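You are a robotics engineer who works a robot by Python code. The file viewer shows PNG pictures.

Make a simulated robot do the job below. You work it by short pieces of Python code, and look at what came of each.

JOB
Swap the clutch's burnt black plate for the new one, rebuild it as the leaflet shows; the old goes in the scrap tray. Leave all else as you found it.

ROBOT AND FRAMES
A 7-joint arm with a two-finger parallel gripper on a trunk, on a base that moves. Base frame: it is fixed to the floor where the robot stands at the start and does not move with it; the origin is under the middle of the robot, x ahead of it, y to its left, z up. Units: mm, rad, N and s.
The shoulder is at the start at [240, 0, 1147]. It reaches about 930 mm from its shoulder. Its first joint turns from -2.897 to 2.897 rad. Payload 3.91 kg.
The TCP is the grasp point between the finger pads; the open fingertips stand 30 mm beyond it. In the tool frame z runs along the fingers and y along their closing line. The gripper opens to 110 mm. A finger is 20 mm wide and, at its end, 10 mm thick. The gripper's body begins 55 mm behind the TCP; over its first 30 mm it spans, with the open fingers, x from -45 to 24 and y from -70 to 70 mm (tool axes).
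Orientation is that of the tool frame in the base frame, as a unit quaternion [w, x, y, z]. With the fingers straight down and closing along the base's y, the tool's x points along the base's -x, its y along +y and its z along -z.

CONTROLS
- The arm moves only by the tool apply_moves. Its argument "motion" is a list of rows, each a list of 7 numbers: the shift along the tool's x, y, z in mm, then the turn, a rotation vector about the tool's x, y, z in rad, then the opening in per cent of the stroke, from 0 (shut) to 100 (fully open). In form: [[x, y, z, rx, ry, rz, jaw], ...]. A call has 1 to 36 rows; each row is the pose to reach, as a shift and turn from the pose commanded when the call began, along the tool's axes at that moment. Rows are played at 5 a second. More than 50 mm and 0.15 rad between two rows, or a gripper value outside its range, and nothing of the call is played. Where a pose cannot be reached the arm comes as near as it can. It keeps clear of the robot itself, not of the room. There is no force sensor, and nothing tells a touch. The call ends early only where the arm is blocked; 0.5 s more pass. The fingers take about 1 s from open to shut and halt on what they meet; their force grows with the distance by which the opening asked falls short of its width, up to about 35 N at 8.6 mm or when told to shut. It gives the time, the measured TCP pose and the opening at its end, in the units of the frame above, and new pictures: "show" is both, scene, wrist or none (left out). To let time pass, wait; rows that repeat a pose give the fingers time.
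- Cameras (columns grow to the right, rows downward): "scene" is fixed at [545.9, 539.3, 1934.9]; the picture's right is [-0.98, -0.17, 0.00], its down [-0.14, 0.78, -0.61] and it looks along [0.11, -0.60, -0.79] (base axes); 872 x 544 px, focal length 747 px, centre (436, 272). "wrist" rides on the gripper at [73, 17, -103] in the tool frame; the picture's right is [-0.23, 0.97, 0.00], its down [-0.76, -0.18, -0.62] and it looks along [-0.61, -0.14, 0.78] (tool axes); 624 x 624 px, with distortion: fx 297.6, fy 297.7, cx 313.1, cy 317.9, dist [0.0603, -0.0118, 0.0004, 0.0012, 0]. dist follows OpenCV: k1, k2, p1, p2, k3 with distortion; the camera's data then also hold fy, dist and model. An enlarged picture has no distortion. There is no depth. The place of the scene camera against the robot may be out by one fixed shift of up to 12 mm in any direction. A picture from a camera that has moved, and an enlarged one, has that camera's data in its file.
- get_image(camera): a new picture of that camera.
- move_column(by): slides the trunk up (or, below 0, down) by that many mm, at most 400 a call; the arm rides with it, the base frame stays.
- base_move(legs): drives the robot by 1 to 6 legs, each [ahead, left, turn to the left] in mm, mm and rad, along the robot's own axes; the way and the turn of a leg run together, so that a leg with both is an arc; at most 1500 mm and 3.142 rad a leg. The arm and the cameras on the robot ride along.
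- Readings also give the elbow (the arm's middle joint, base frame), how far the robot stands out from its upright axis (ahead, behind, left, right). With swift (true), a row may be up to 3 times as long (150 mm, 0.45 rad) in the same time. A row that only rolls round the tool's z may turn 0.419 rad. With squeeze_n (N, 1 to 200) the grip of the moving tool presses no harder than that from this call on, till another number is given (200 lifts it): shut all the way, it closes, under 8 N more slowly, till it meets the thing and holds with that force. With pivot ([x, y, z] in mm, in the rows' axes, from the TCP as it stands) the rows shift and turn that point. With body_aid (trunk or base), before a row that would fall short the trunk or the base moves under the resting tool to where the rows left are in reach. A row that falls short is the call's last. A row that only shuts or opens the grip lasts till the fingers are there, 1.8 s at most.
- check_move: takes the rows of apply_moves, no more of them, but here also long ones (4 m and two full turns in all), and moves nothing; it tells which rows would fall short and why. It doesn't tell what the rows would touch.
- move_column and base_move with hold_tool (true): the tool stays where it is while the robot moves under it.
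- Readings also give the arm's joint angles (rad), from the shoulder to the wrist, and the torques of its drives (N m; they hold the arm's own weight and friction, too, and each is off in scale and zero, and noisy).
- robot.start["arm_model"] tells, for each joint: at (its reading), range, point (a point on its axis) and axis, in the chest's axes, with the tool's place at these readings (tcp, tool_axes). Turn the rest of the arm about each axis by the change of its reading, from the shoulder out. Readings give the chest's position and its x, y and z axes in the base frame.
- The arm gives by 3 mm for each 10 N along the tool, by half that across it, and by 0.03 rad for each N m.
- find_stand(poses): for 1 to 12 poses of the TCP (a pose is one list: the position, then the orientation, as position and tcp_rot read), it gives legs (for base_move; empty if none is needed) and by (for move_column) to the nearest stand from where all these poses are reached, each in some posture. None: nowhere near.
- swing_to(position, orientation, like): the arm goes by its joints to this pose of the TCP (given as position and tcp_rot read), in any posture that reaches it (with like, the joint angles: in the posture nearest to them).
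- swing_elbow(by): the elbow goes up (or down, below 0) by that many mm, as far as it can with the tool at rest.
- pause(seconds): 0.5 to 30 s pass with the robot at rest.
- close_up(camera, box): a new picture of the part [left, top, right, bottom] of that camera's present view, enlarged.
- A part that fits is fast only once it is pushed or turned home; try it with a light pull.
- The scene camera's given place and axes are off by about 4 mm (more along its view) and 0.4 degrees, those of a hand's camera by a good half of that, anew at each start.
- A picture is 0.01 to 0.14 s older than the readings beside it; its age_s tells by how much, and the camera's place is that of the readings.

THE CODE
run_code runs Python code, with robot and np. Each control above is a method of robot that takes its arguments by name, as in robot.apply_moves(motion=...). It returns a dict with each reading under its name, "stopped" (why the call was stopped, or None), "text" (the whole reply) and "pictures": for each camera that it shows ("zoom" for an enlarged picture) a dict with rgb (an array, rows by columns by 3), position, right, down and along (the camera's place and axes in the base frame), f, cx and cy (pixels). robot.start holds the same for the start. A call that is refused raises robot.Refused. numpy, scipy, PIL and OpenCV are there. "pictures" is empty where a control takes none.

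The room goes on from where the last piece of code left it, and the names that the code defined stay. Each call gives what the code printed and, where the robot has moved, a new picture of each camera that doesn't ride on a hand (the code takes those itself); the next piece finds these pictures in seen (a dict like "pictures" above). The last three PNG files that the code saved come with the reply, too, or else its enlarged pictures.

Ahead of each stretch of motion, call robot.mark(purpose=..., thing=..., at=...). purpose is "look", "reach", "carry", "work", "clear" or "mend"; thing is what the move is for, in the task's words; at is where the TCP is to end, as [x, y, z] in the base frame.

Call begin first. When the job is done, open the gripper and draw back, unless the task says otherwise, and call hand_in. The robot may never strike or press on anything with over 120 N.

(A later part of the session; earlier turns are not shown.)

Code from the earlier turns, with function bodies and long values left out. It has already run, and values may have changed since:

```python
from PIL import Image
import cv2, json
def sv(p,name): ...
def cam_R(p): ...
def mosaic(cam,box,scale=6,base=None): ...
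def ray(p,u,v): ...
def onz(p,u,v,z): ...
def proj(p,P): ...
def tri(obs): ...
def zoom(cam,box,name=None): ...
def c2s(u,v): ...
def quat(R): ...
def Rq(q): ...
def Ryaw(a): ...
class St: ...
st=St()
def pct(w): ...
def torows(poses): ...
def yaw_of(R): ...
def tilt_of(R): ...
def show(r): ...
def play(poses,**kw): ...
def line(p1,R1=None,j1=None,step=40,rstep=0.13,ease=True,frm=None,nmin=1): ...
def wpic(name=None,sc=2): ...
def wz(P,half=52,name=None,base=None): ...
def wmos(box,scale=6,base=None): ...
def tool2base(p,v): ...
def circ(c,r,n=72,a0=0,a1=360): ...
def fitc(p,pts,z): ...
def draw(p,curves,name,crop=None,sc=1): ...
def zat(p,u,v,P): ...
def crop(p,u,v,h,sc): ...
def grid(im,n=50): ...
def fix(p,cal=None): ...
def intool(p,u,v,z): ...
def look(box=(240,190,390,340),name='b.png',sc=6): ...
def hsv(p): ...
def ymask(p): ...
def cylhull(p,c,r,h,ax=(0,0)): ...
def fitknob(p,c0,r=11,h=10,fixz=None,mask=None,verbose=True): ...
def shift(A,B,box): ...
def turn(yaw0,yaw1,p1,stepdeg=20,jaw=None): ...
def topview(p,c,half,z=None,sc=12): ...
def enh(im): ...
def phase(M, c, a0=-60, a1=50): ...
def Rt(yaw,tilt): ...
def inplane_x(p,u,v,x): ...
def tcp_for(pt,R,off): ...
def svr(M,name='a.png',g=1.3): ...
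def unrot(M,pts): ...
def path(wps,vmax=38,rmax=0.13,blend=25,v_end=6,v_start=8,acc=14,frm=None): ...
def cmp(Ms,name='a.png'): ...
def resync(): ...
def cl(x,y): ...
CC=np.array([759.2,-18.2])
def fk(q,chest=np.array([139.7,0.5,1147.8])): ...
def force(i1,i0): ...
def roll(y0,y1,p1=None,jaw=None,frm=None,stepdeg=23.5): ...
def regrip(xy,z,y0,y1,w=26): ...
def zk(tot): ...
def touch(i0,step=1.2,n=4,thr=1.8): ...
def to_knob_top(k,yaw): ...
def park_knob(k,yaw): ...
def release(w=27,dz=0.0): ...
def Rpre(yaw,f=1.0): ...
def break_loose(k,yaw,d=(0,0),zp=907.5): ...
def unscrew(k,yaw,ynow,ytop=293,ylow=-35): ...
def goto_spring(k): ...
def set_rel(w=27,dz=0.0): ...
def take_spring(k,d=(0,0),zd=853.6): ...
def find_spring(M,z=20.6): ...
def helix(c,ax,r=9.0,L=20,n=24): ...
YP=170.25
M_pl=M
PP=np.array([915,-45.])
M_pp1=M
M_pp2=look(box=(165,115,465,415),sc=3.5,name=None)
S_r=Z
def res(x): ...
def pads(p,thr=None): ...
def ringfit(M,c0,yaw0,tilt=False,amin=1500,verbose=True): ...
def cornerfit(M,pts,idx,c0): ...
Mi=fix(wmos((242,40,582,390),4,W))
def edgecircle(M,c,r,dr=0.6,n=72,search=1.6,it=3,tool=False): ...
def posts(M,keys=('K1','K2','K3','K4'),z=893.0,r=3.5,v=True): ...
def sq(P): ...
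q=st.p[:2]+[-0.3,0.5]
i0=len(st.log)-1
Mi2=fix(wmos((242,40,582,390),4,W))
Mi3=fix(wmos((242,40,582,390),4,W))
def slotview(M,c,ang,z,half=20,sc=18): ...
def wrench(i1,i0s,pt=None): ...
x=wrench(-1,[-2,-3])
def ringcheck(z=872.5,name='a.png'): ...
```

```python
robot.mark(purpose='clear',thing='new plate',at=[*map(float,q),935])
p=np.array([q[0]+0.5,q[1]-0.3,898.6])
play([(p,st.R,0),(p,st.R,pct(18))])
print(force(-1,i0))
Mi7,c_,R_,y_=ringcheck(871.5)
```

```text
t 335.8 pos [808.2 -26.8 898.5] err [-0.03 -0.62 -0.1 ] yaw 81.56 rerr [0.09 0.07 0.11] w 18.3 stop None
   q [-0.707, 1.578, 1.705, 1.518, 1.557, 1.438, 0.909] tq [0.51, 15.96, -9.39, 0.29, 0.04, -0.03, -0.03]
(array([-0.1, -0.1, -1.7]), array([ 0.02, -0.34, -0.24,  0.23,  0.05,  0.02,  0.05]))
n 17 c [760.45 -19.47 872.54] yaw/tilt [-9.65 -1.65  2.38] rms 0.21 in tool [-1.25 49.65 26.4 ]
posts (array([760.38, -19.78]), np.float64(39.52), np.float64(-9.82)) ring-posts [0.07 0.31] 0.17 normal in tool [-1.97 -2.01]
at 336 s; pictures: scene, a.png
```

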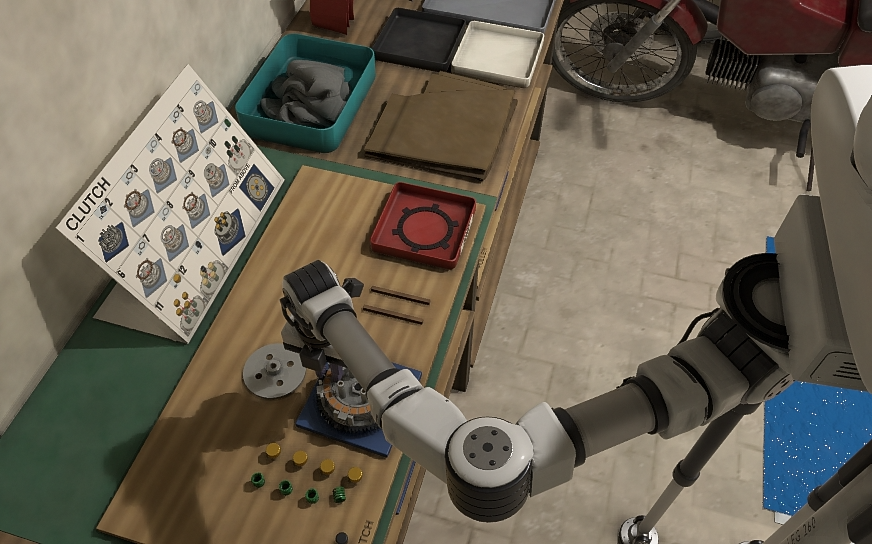

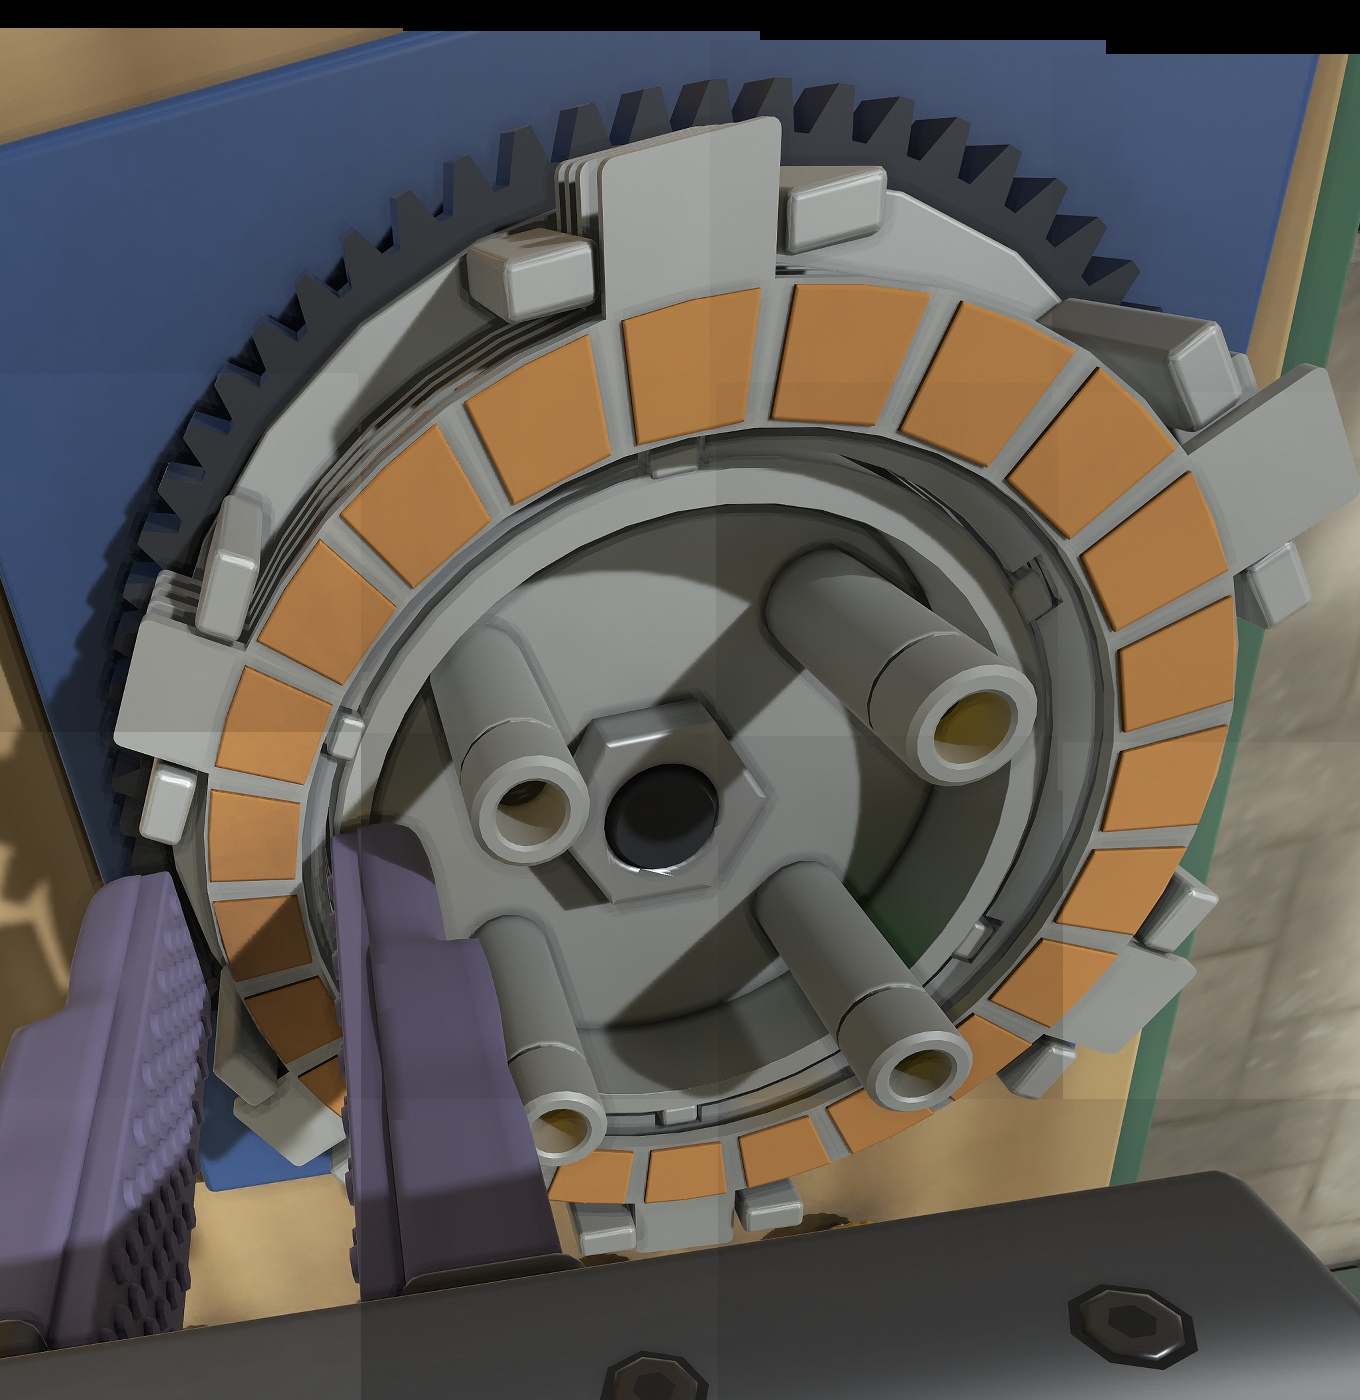

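```python
Mi7b=fix(wmos((262,50,592,370),6))
c_,R_,y_=ringfit(Mi7b,np.array([760,-19,872.5]),-9.5,True,amin=2500)
ims=[slotview(Mi7b,c_,y_+k,873.4) for k in (-30,-90,-150,150,90,-120)]
for im,k in zip(ims,(-30,-90,-150,150,90,-120)): cv2.putText(im,str(k),(5,60),0,1,(255,0,0),2)
Image.fromarray(np.vstack([np.hstack(ims[i:i+2]) for i in (0,2,4)])).save('a.png')
Image.fromarray(np.clip(Mi7b['rgb'][50:1050,700:1980].astype(float)*1.5,0,255).astype(np.uint8)).save('b.png')
```

```text
n 18 c [760.46 -19.49 872.6 ] yaw/tilt [-9.65 -1.66  2.35] rms 0.5 in tool [-1.23 49.63 26.34]
at 336 s; pictures: a.png, b.png
```

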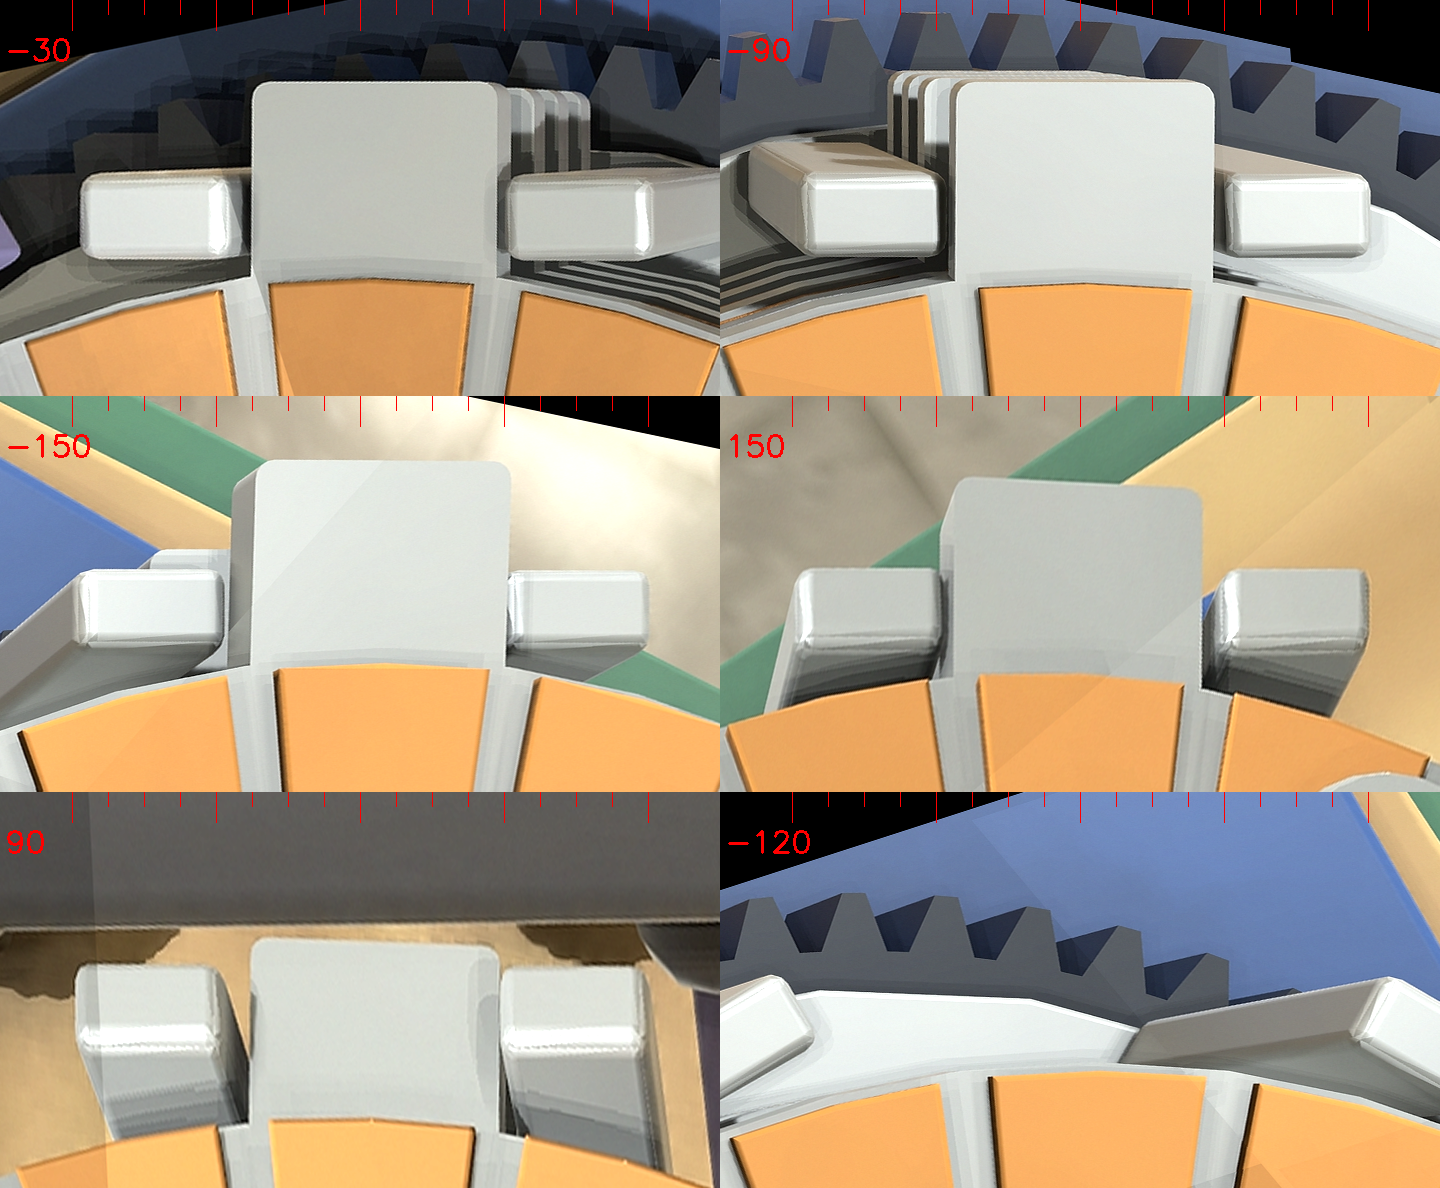

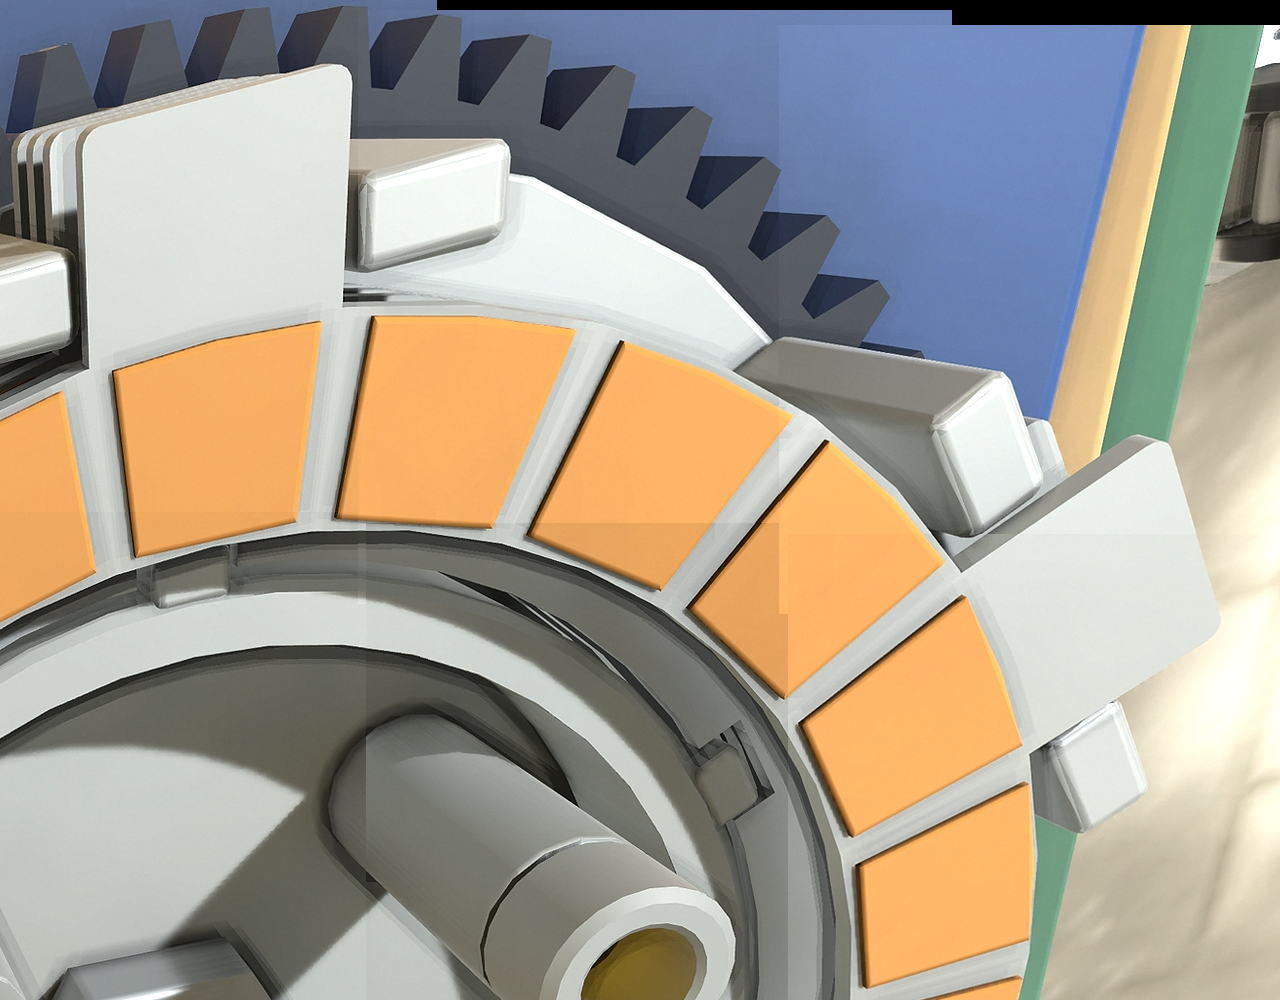

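```python
p0=st.p.copy()
p1=p0+st.R@np.array([-3.3,-3.6,0])
robot.mark(purpose='work',thing='new plate',at=[*map(float,p1)])
play([(p0+(p1-p0)*s,st.R,st.jaw) for s in (0.45,0.75,1.0)])
print(force(-1,i0))
Mi8,c_,R_,y_=ringcheck(871.5)
```

```text
t 336.7 pos [811.8 -23.8 896.5] err [-0.48 -0.35 -2.1 ] yaw 81.56 rerr [0.1  0.24 0.11] w 18.5 stop None
   q [-0.705, 1.576, 1.705, 1.501, 1.555, 1.438, 0.923] tq [0.29, 16.05, -8.85, -0.97, 0.51, -0.22, 0.02]
(array([ 2.1,  0.8, -3.3]), array([ 0.39, -0.2 , -0.13, -0.21,  0.01,  0.03,  0.1 ]))
n 17 c [758.72 -17.45 871.94] yaw/tilt [-9.65 -1.51  2.53] rms 0.18 in tool [ 1.35 51.88 26.41]
posts (array([758.43, -18.15]), np.float64(39.49), np.float64(-9.98)) ring-posts [0.29 0.7 ] 0.33 normal in tool [-1.77 -2.17]
at 337 s; pictures: scene, a.png
```

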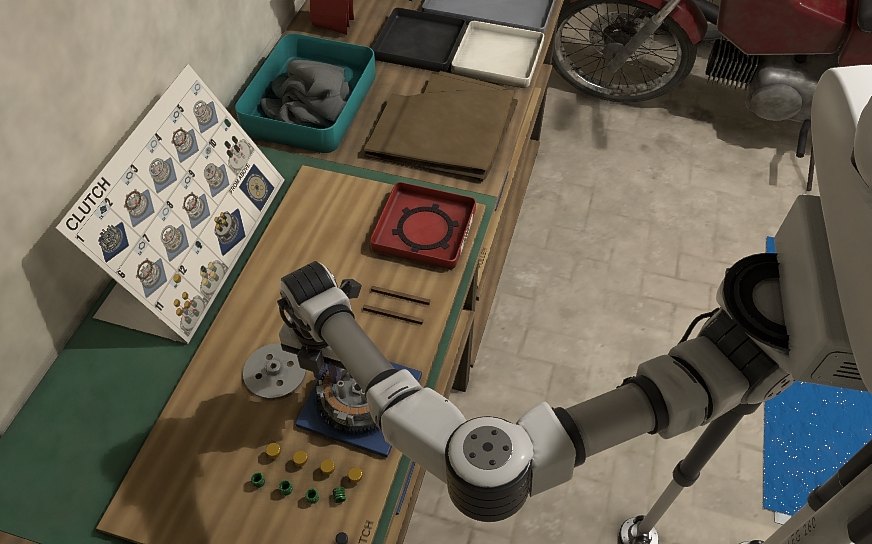

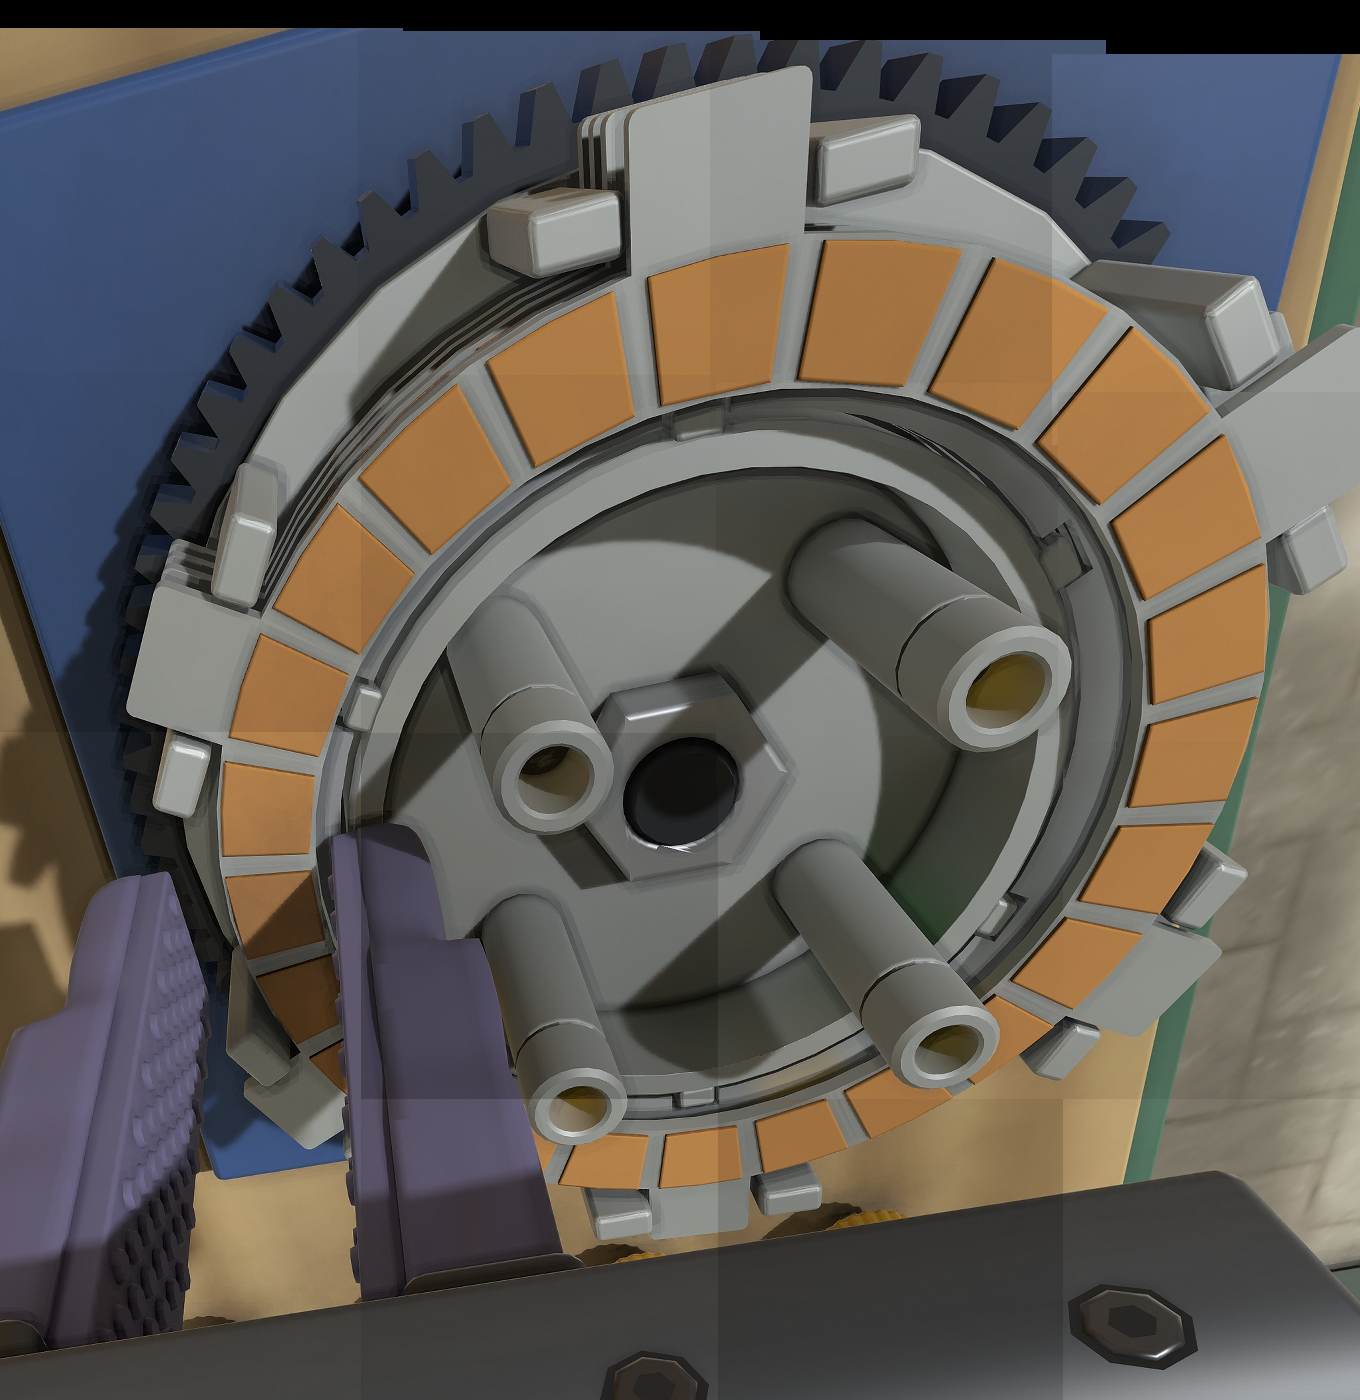

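```python
pr=cl(49*np.cos(np.radians(-123)),49*np.sin(np.radians(-123)))
robot.mark(purpose='work',thing='new plate',at=[*map(float,pr),899.5])
p0=st.p.copy();pb=p0+st.R@np.array([1.2,1.8,0])
ps=[(pb+[0,0,1.0],st.R,st.jaw),(pb+[0,0,8],st.R,st.jaw)]
ps+=path([([pb[0],pb[1],938],),([*pr,938],None,pct(2)),([*pr,909],)],frm=ps[-1],vmax=34,blend=14,v_start=10,v_end=4)
play(ps)
i0=len(st.log)-1
play([(np.array([*pr,z]),st.R,st.jaw) for z in (906,903.5,901.5)])
print(force(-1,i0))
W=wpic('a.png');W_p=fix(W)
Z=zoom('scene',[300,335,420,430],'c.png')
```

```text
t 338.6 pos [724.  -54.  907.9] err [-1.94  0.18 -1.1 ] yaw 81.49 rerr [ 0.07 -0.09  0.04] w 2.2 stop None
   q [-0.806, 1.618, 1.696, 1.852, 1.562, 1.438, 0.677] tq [0.95, 13.75, -9.25, -0.41, 0.06, 0.0, -0.03]
t 339.6 pos [725.1 -54.2 900.1] err [-0.84 -0.02 -1.4 ] yaw 81.49 rerr [ 0.07 -0.09  0.04] w 2.2 stop None
   q [-0.806, 1.609, 1.707, 1.85, 1.573, 1.429, 0.677] tq [1.19, 12.89, -8.27, -0.36, 0.23, -0.17, 0.01]
(array([ 0.9, -0.4, -3.2]), array([ 0.1 , -0.  , -0.01,  0.23,  0.04,  0.01,  0.04]))
at 340 s; pictures: scene, a.png, c.png
```

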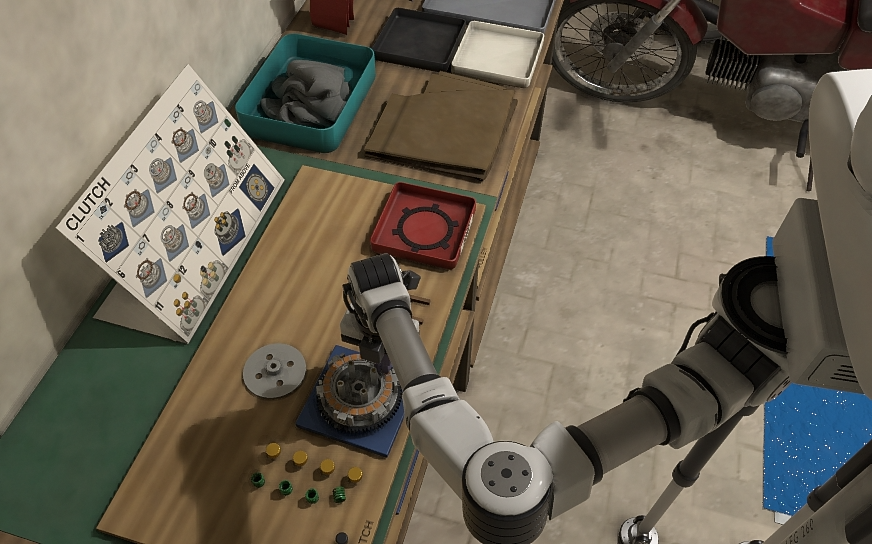

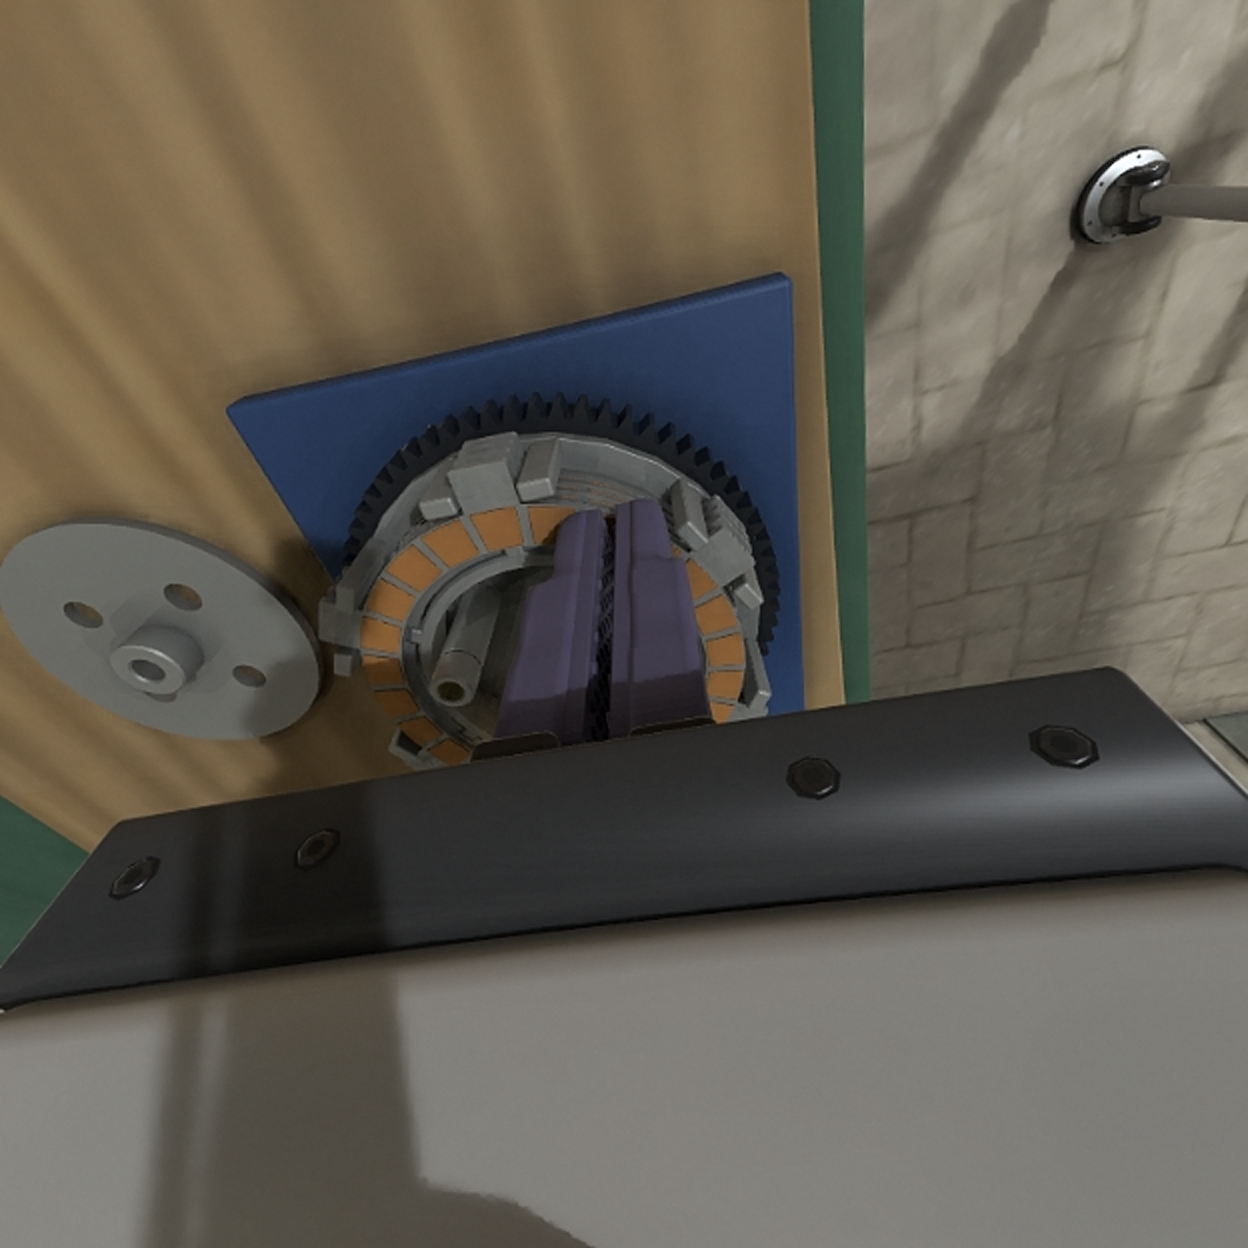

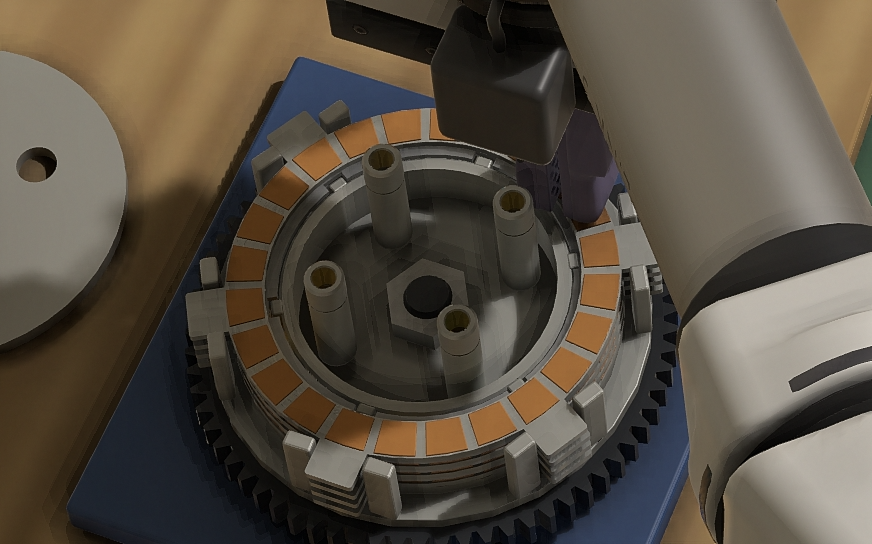

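```python
Mp=fix(wmos((140,200,400,400),6));Image.fromarray(np.clip(Mp['rgb'].astype(float)*1.5,0,255).astype(np.uint8)).save('a.png')
c_,R_,y_=ringfit(Mp,np.array([759,-18,871.]),-9.5,True,amin=1500);print(Mp['tcp'])
Sp=zoom('scene',[310,342,410,420]);sv(Sp,'c.png')
```

```text
n 12 c [759.86 -17.94 868.44] yaw/tilt [-9.81  0.18 -0.01] rms 0.54 in tool [-41.01 -28.94  31.86]
[725.14677744 -54.33409933 900.15048968]
at 340 s; pictures: a.png, c.png
```

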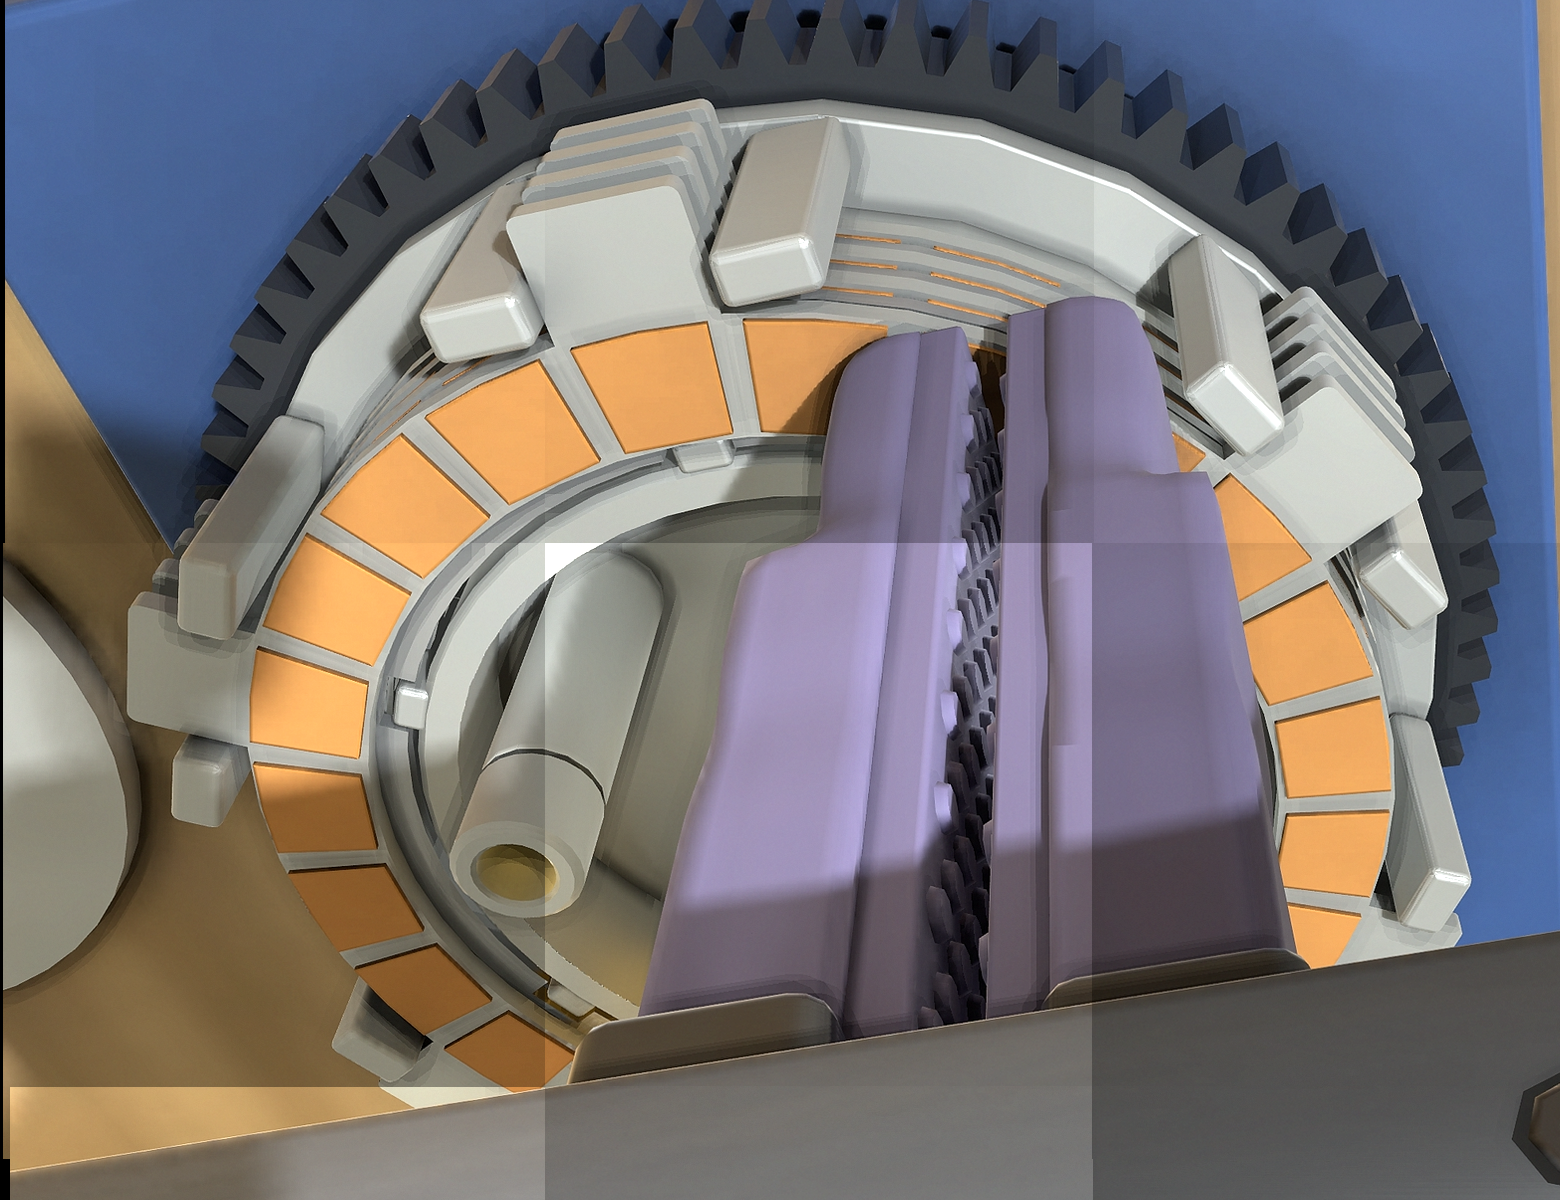

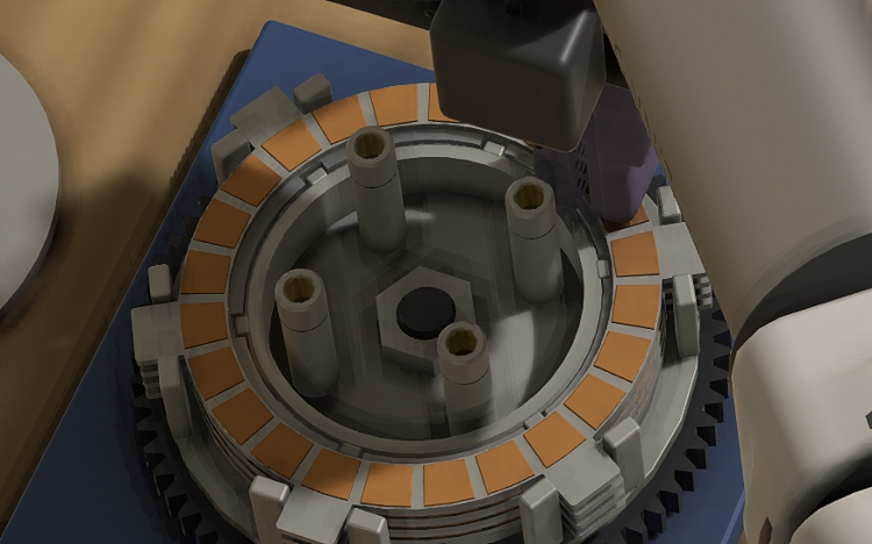

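```python
Sn=zoom('scene',[290,335,435,430])
a=np.clip(S_r['rgb'][250:520,150:480]*1.7,0,255).astype(np.uint8);b=np.clip(Sn['rgb'][250:520,150:480]*1.5,0,255).astype(np.uint8)
a=cv2.resize(a,None,fx=2.6,fy=2.6,interpolation=cv2.INTER_CUBIC);b=cv2.resize(b,None,fx=2.6,fy=2.6,interpolation=cv2.INTER_CUBIC)
def edges(x):
    g=cv2.GaussianBlur(x.astype(np.float32),(0,0),2.0).mean(2);return np.hypot(cv2.Sobel(g,-1,1,0),cv2.Sobel(g,-1,0,1))/(g+25)
ea,eb=edges(a),edges(b)
ov=np.clip(np.stack([ea,eb,eb],-1)*700,0,255).astype(np.uint8)
Image.fromarray(np.hstack([a,b])).save('a.png');Image.fromarray(ov).save('b.png')
```

```text
at 340 s; pictures: a.png, b.png
```

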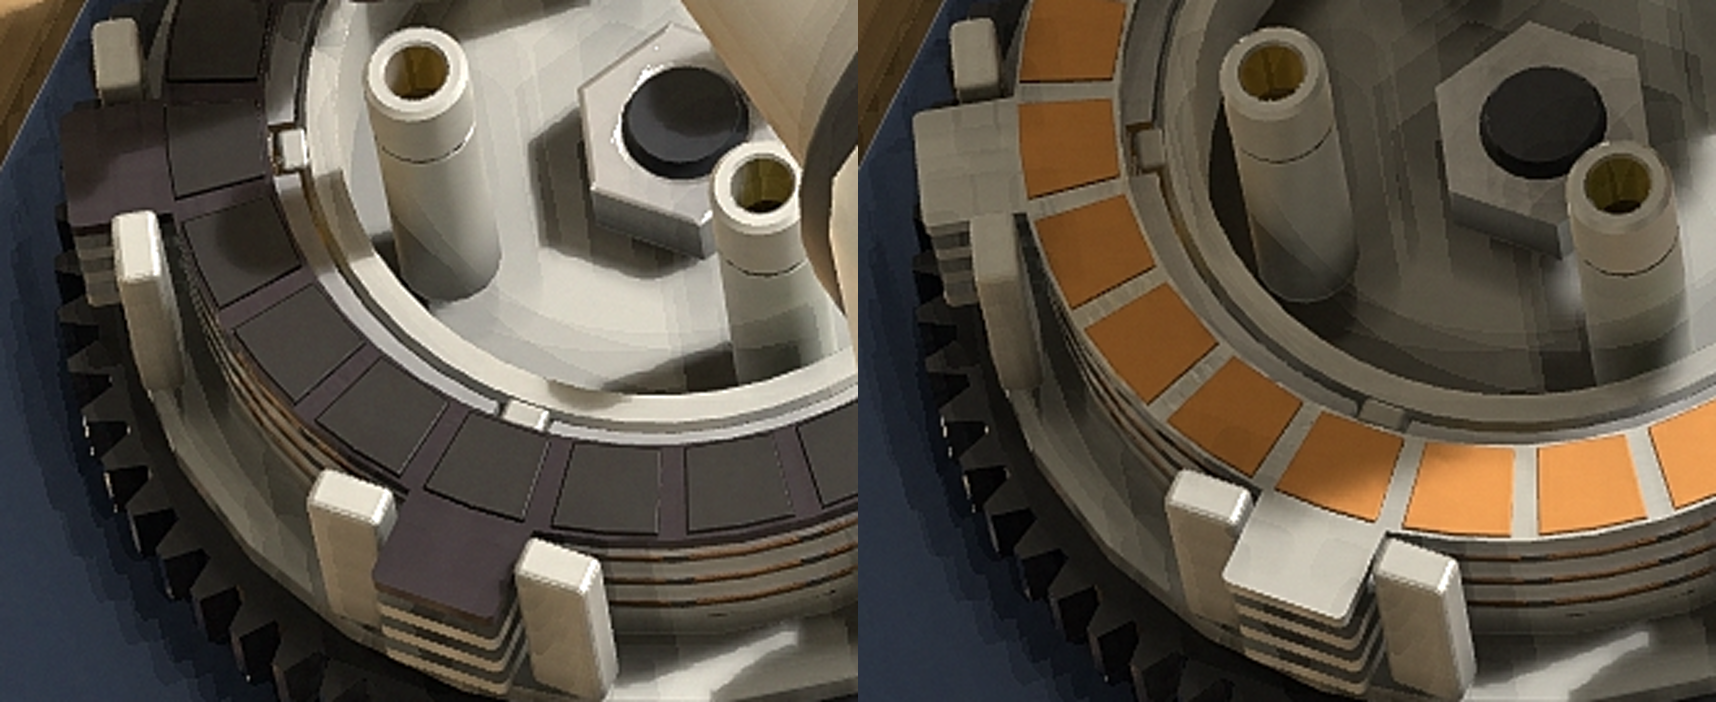

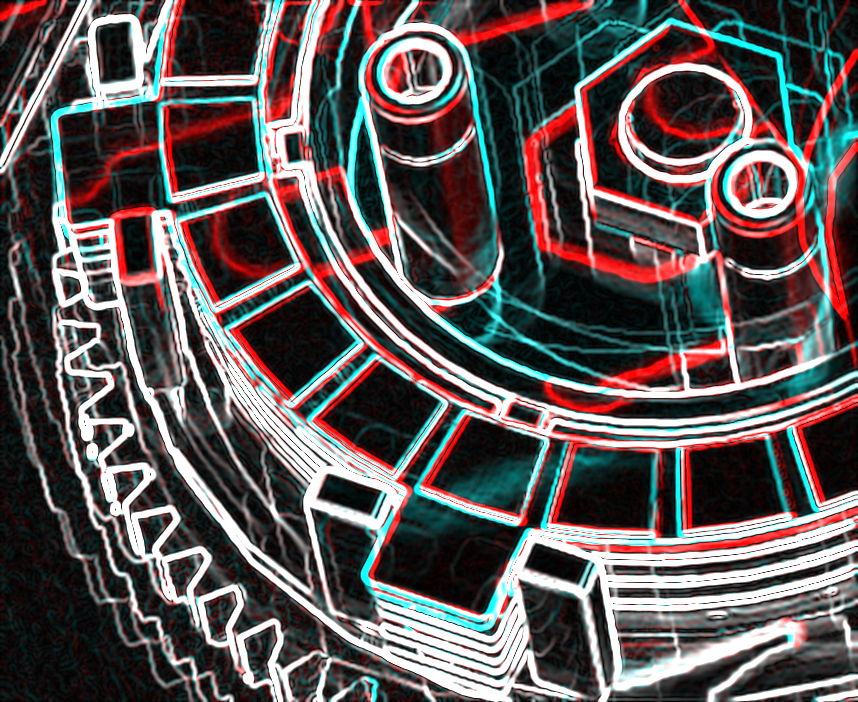

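```python
play([(np.array([*pr,z]),st.R,st.jaw) for z in (899.5,898.0)])
print(force(-1,i0))
robot.mark(purpose='reach',thing='pressure plate of the clutch',at=[*map(float,PP),851])
ps=[(np.array([*pr,904.]),st.R,st.jaw)]
ps+=path([([*pr,948],),([860,-48,945],Ryaw(150),pct(30)),([*PP,915],Ryaw(YP),pct(33)),([*PP,851.3],)],frm=ps[-1],vmax=44,rmax=0.145,blend=20,v_start=12,v_end=4)
print([q_[0].round().tolist() for q_ in ps])
play(ps)
M=look(box=(165,115,465,415),sc=3.5);M_pp3=M
print(shift(M_pp2,M,(540,300,690,430)),shift(M_pp2,M,(260,370,390,490)),shift(M_pp2,M,(440,530,560,640)))
print(shift(M_pl,M_pp2,(440,530,560,640)),shift(M_pp1,M_pp2,(540,300,690,430)))
```

```text
t 340.2 pos [725.1 -54.4 900. ] err [-0.84 -0.22  2.  ] yaw 81.49 rerr [ 0.22 -0.26  0.04] w 2.2 stop None
   q [-0.803, 1.609, 1.709, 1.848, 1.576, 1.429, 0.677] tq [1.82, 10.97, -6.17, -0.15, 0.11, -0.55, -0.08]
(array([ 1.3, -1.9, -9.4]), array([ 0.01,  0.17,  0.08,  0.19,  0.02, -0.  , -0.05]))
[[726.0, -54.0, 904.0], [726.0, -54.0, 922.0], [737.0, -54.0, 947.0], [744.0, -53.0, 948.0], [757.0, -53.0, 947.0], [773.0, -52.0, 947.0], [788.0, -51.0, 947.0], [804.0, -51.0, 946.0], [819.0, -50.0, 946.0], [835.0, -49.0, 946.0], [846.0, -49.0, 945.0], [864.0, -48.0, 941.0], [890.0, -46.0, 929.0], [909.0, -45.0, 915.0], [915.0, -45.0, 884.0], [915.0, -45.0, 861.0], [915.0, -45.0, 851.0]]
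t 344.2 pos [914.8 -45.5 850.9] err [-0.2 -0.5 -0.4] yaw 170.24 rerr [-0.02 -0.23 -0.01] w 32.3 stop None
   q [-0.372, 1.51, 1.758, 0.881, 1.497, 1.384, -0.339] tq [0.03, 20.93, -7.08, 0.01, 0.02, -0.03, -0.06]
cam-tcp [914.3  -44.19 851.46] err [-0.7   0.81  0.16] rerr [-0.18 -0.21 -0.06]
(4, -8, 0.93) (6, -8, 0.97) (5, -9, 0.94)
(-1, 4, 0.82) (1, 2, 0.82)
at 344 s; pictures: scene, b.png
```

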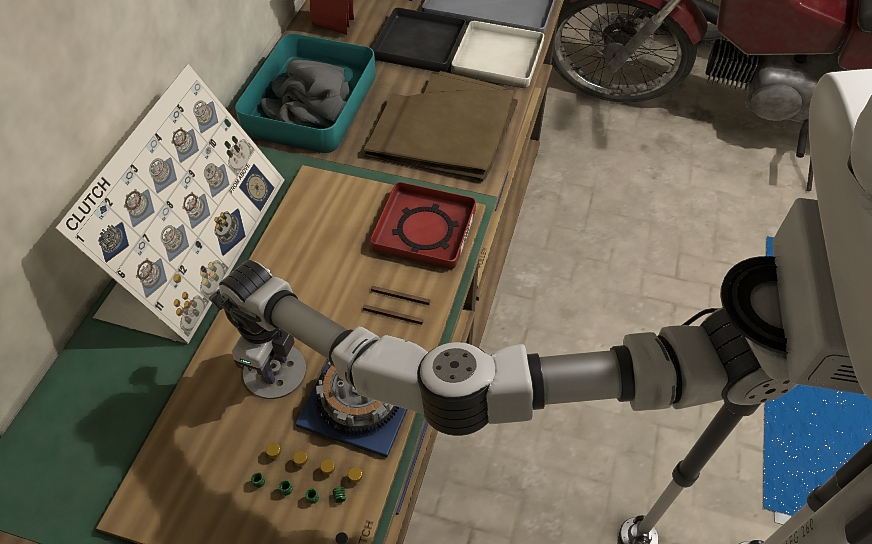

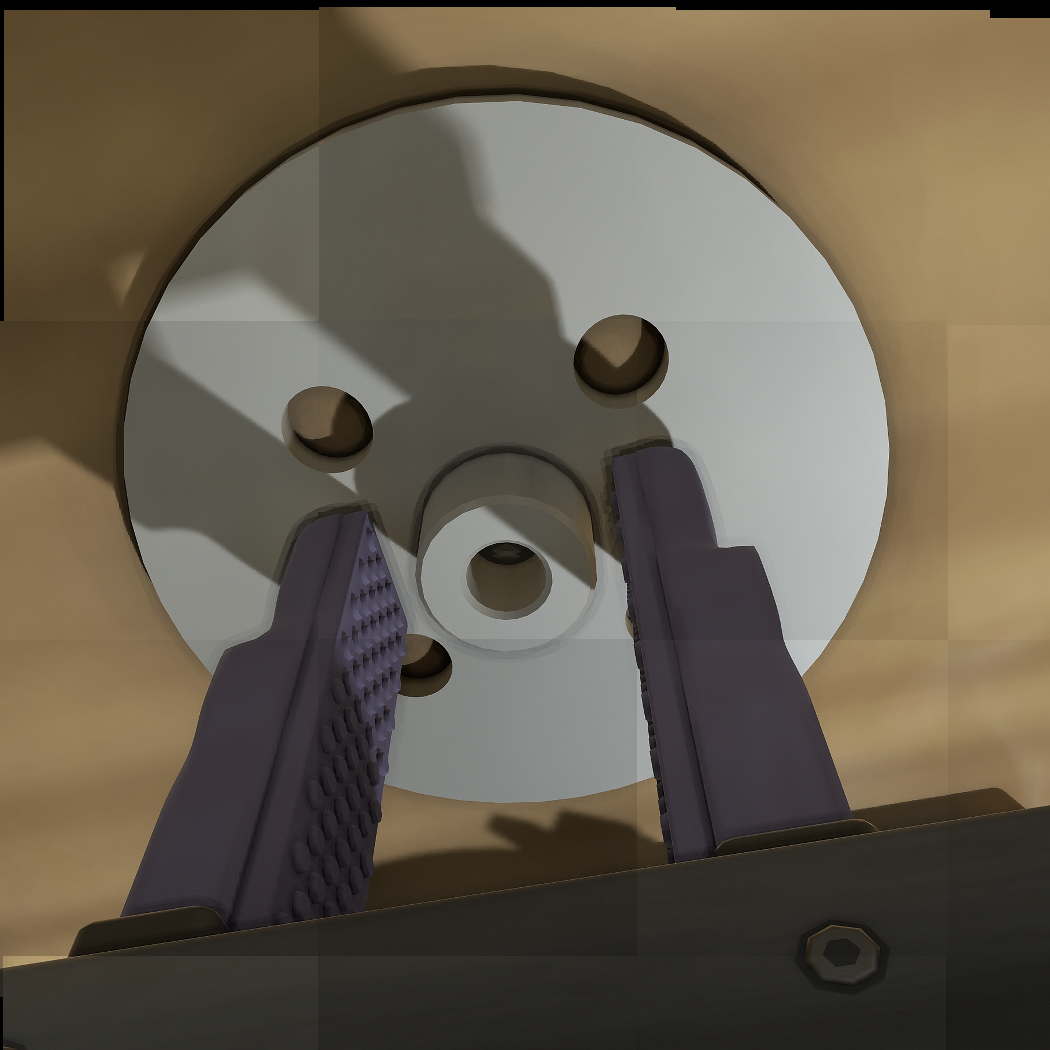

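```python
p=st.p+st.R@np.array([0.3,0.9,0.2])
r=play([(p,st.R,st.jaw),(p,st.R,0)])
assert 22<r['gripper_width']<25
robot.mark(purpose='carry',thing='pressure plate of the clutch',at=[*map(float,CC),907.5])
t=np.array([759.6,-17.9])
ps=[(p+[0,0,4],st.R,0)]
ps+=path([([p[0],p[1],948],),([*t,958],),([*t,934.5],)],frm=ps[-1],vmax=38,blend=24,acc=10,v_start=8,v_end=3)
print([q_[0].round().tolist() for q_ in ps])
play(ps)
M=look(box=(190,135,430,365),sc=6);M_pi=M
```

```text
t 344.9 pos [914.3 -45.5 850.5] err [-0.84  0.44 -0.6 ] yaw 170.24 rerr [-0.02 -0.23 -0.01] w 23.0 stop None
   q [-0.368, 1.51, 1.758, 0.88, 1.497, 1.384, -0.339] tq [0.83, 20.24, -6.99, -0.06, 0.0, -0.14, -0.04]
[[915.0, -46.0, 855.0], [915.0, -46.0, 868.0], [915.0, -46.0, 889.0], [915.0, -46.0, 921.0], [898.0, -43.0, 949.0], [861.0, -36.0, 951.0], [825.0, -30.0, 954.0], [791.0, -24.0, 956.0], [765.0, -19.0, 957.0], [760.0, -18.0, 942.0], [760.0, -18.0, 934.0]]
t 347.5 pos [758.6 -18.4 933.8] err [-1.  -0.5 -0.7] yaw 170.24 rerr [-0.01 -0.11 -0.01] w 23.0 stop None
   q [-0.826, 1.672, 1.684, 1.735, 1.489, 1.442, -0.726] tq [0.14, 14.9, -10.02, -0.43, 0.07, -0.1, -0.06]
cam-tcp [758.54 -18.03 933.71] err [-1.06 -0.13 -0.79] rerr [-0.13 -0.02 -0.04]
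at 348 s; pictures: scene, b.png
```

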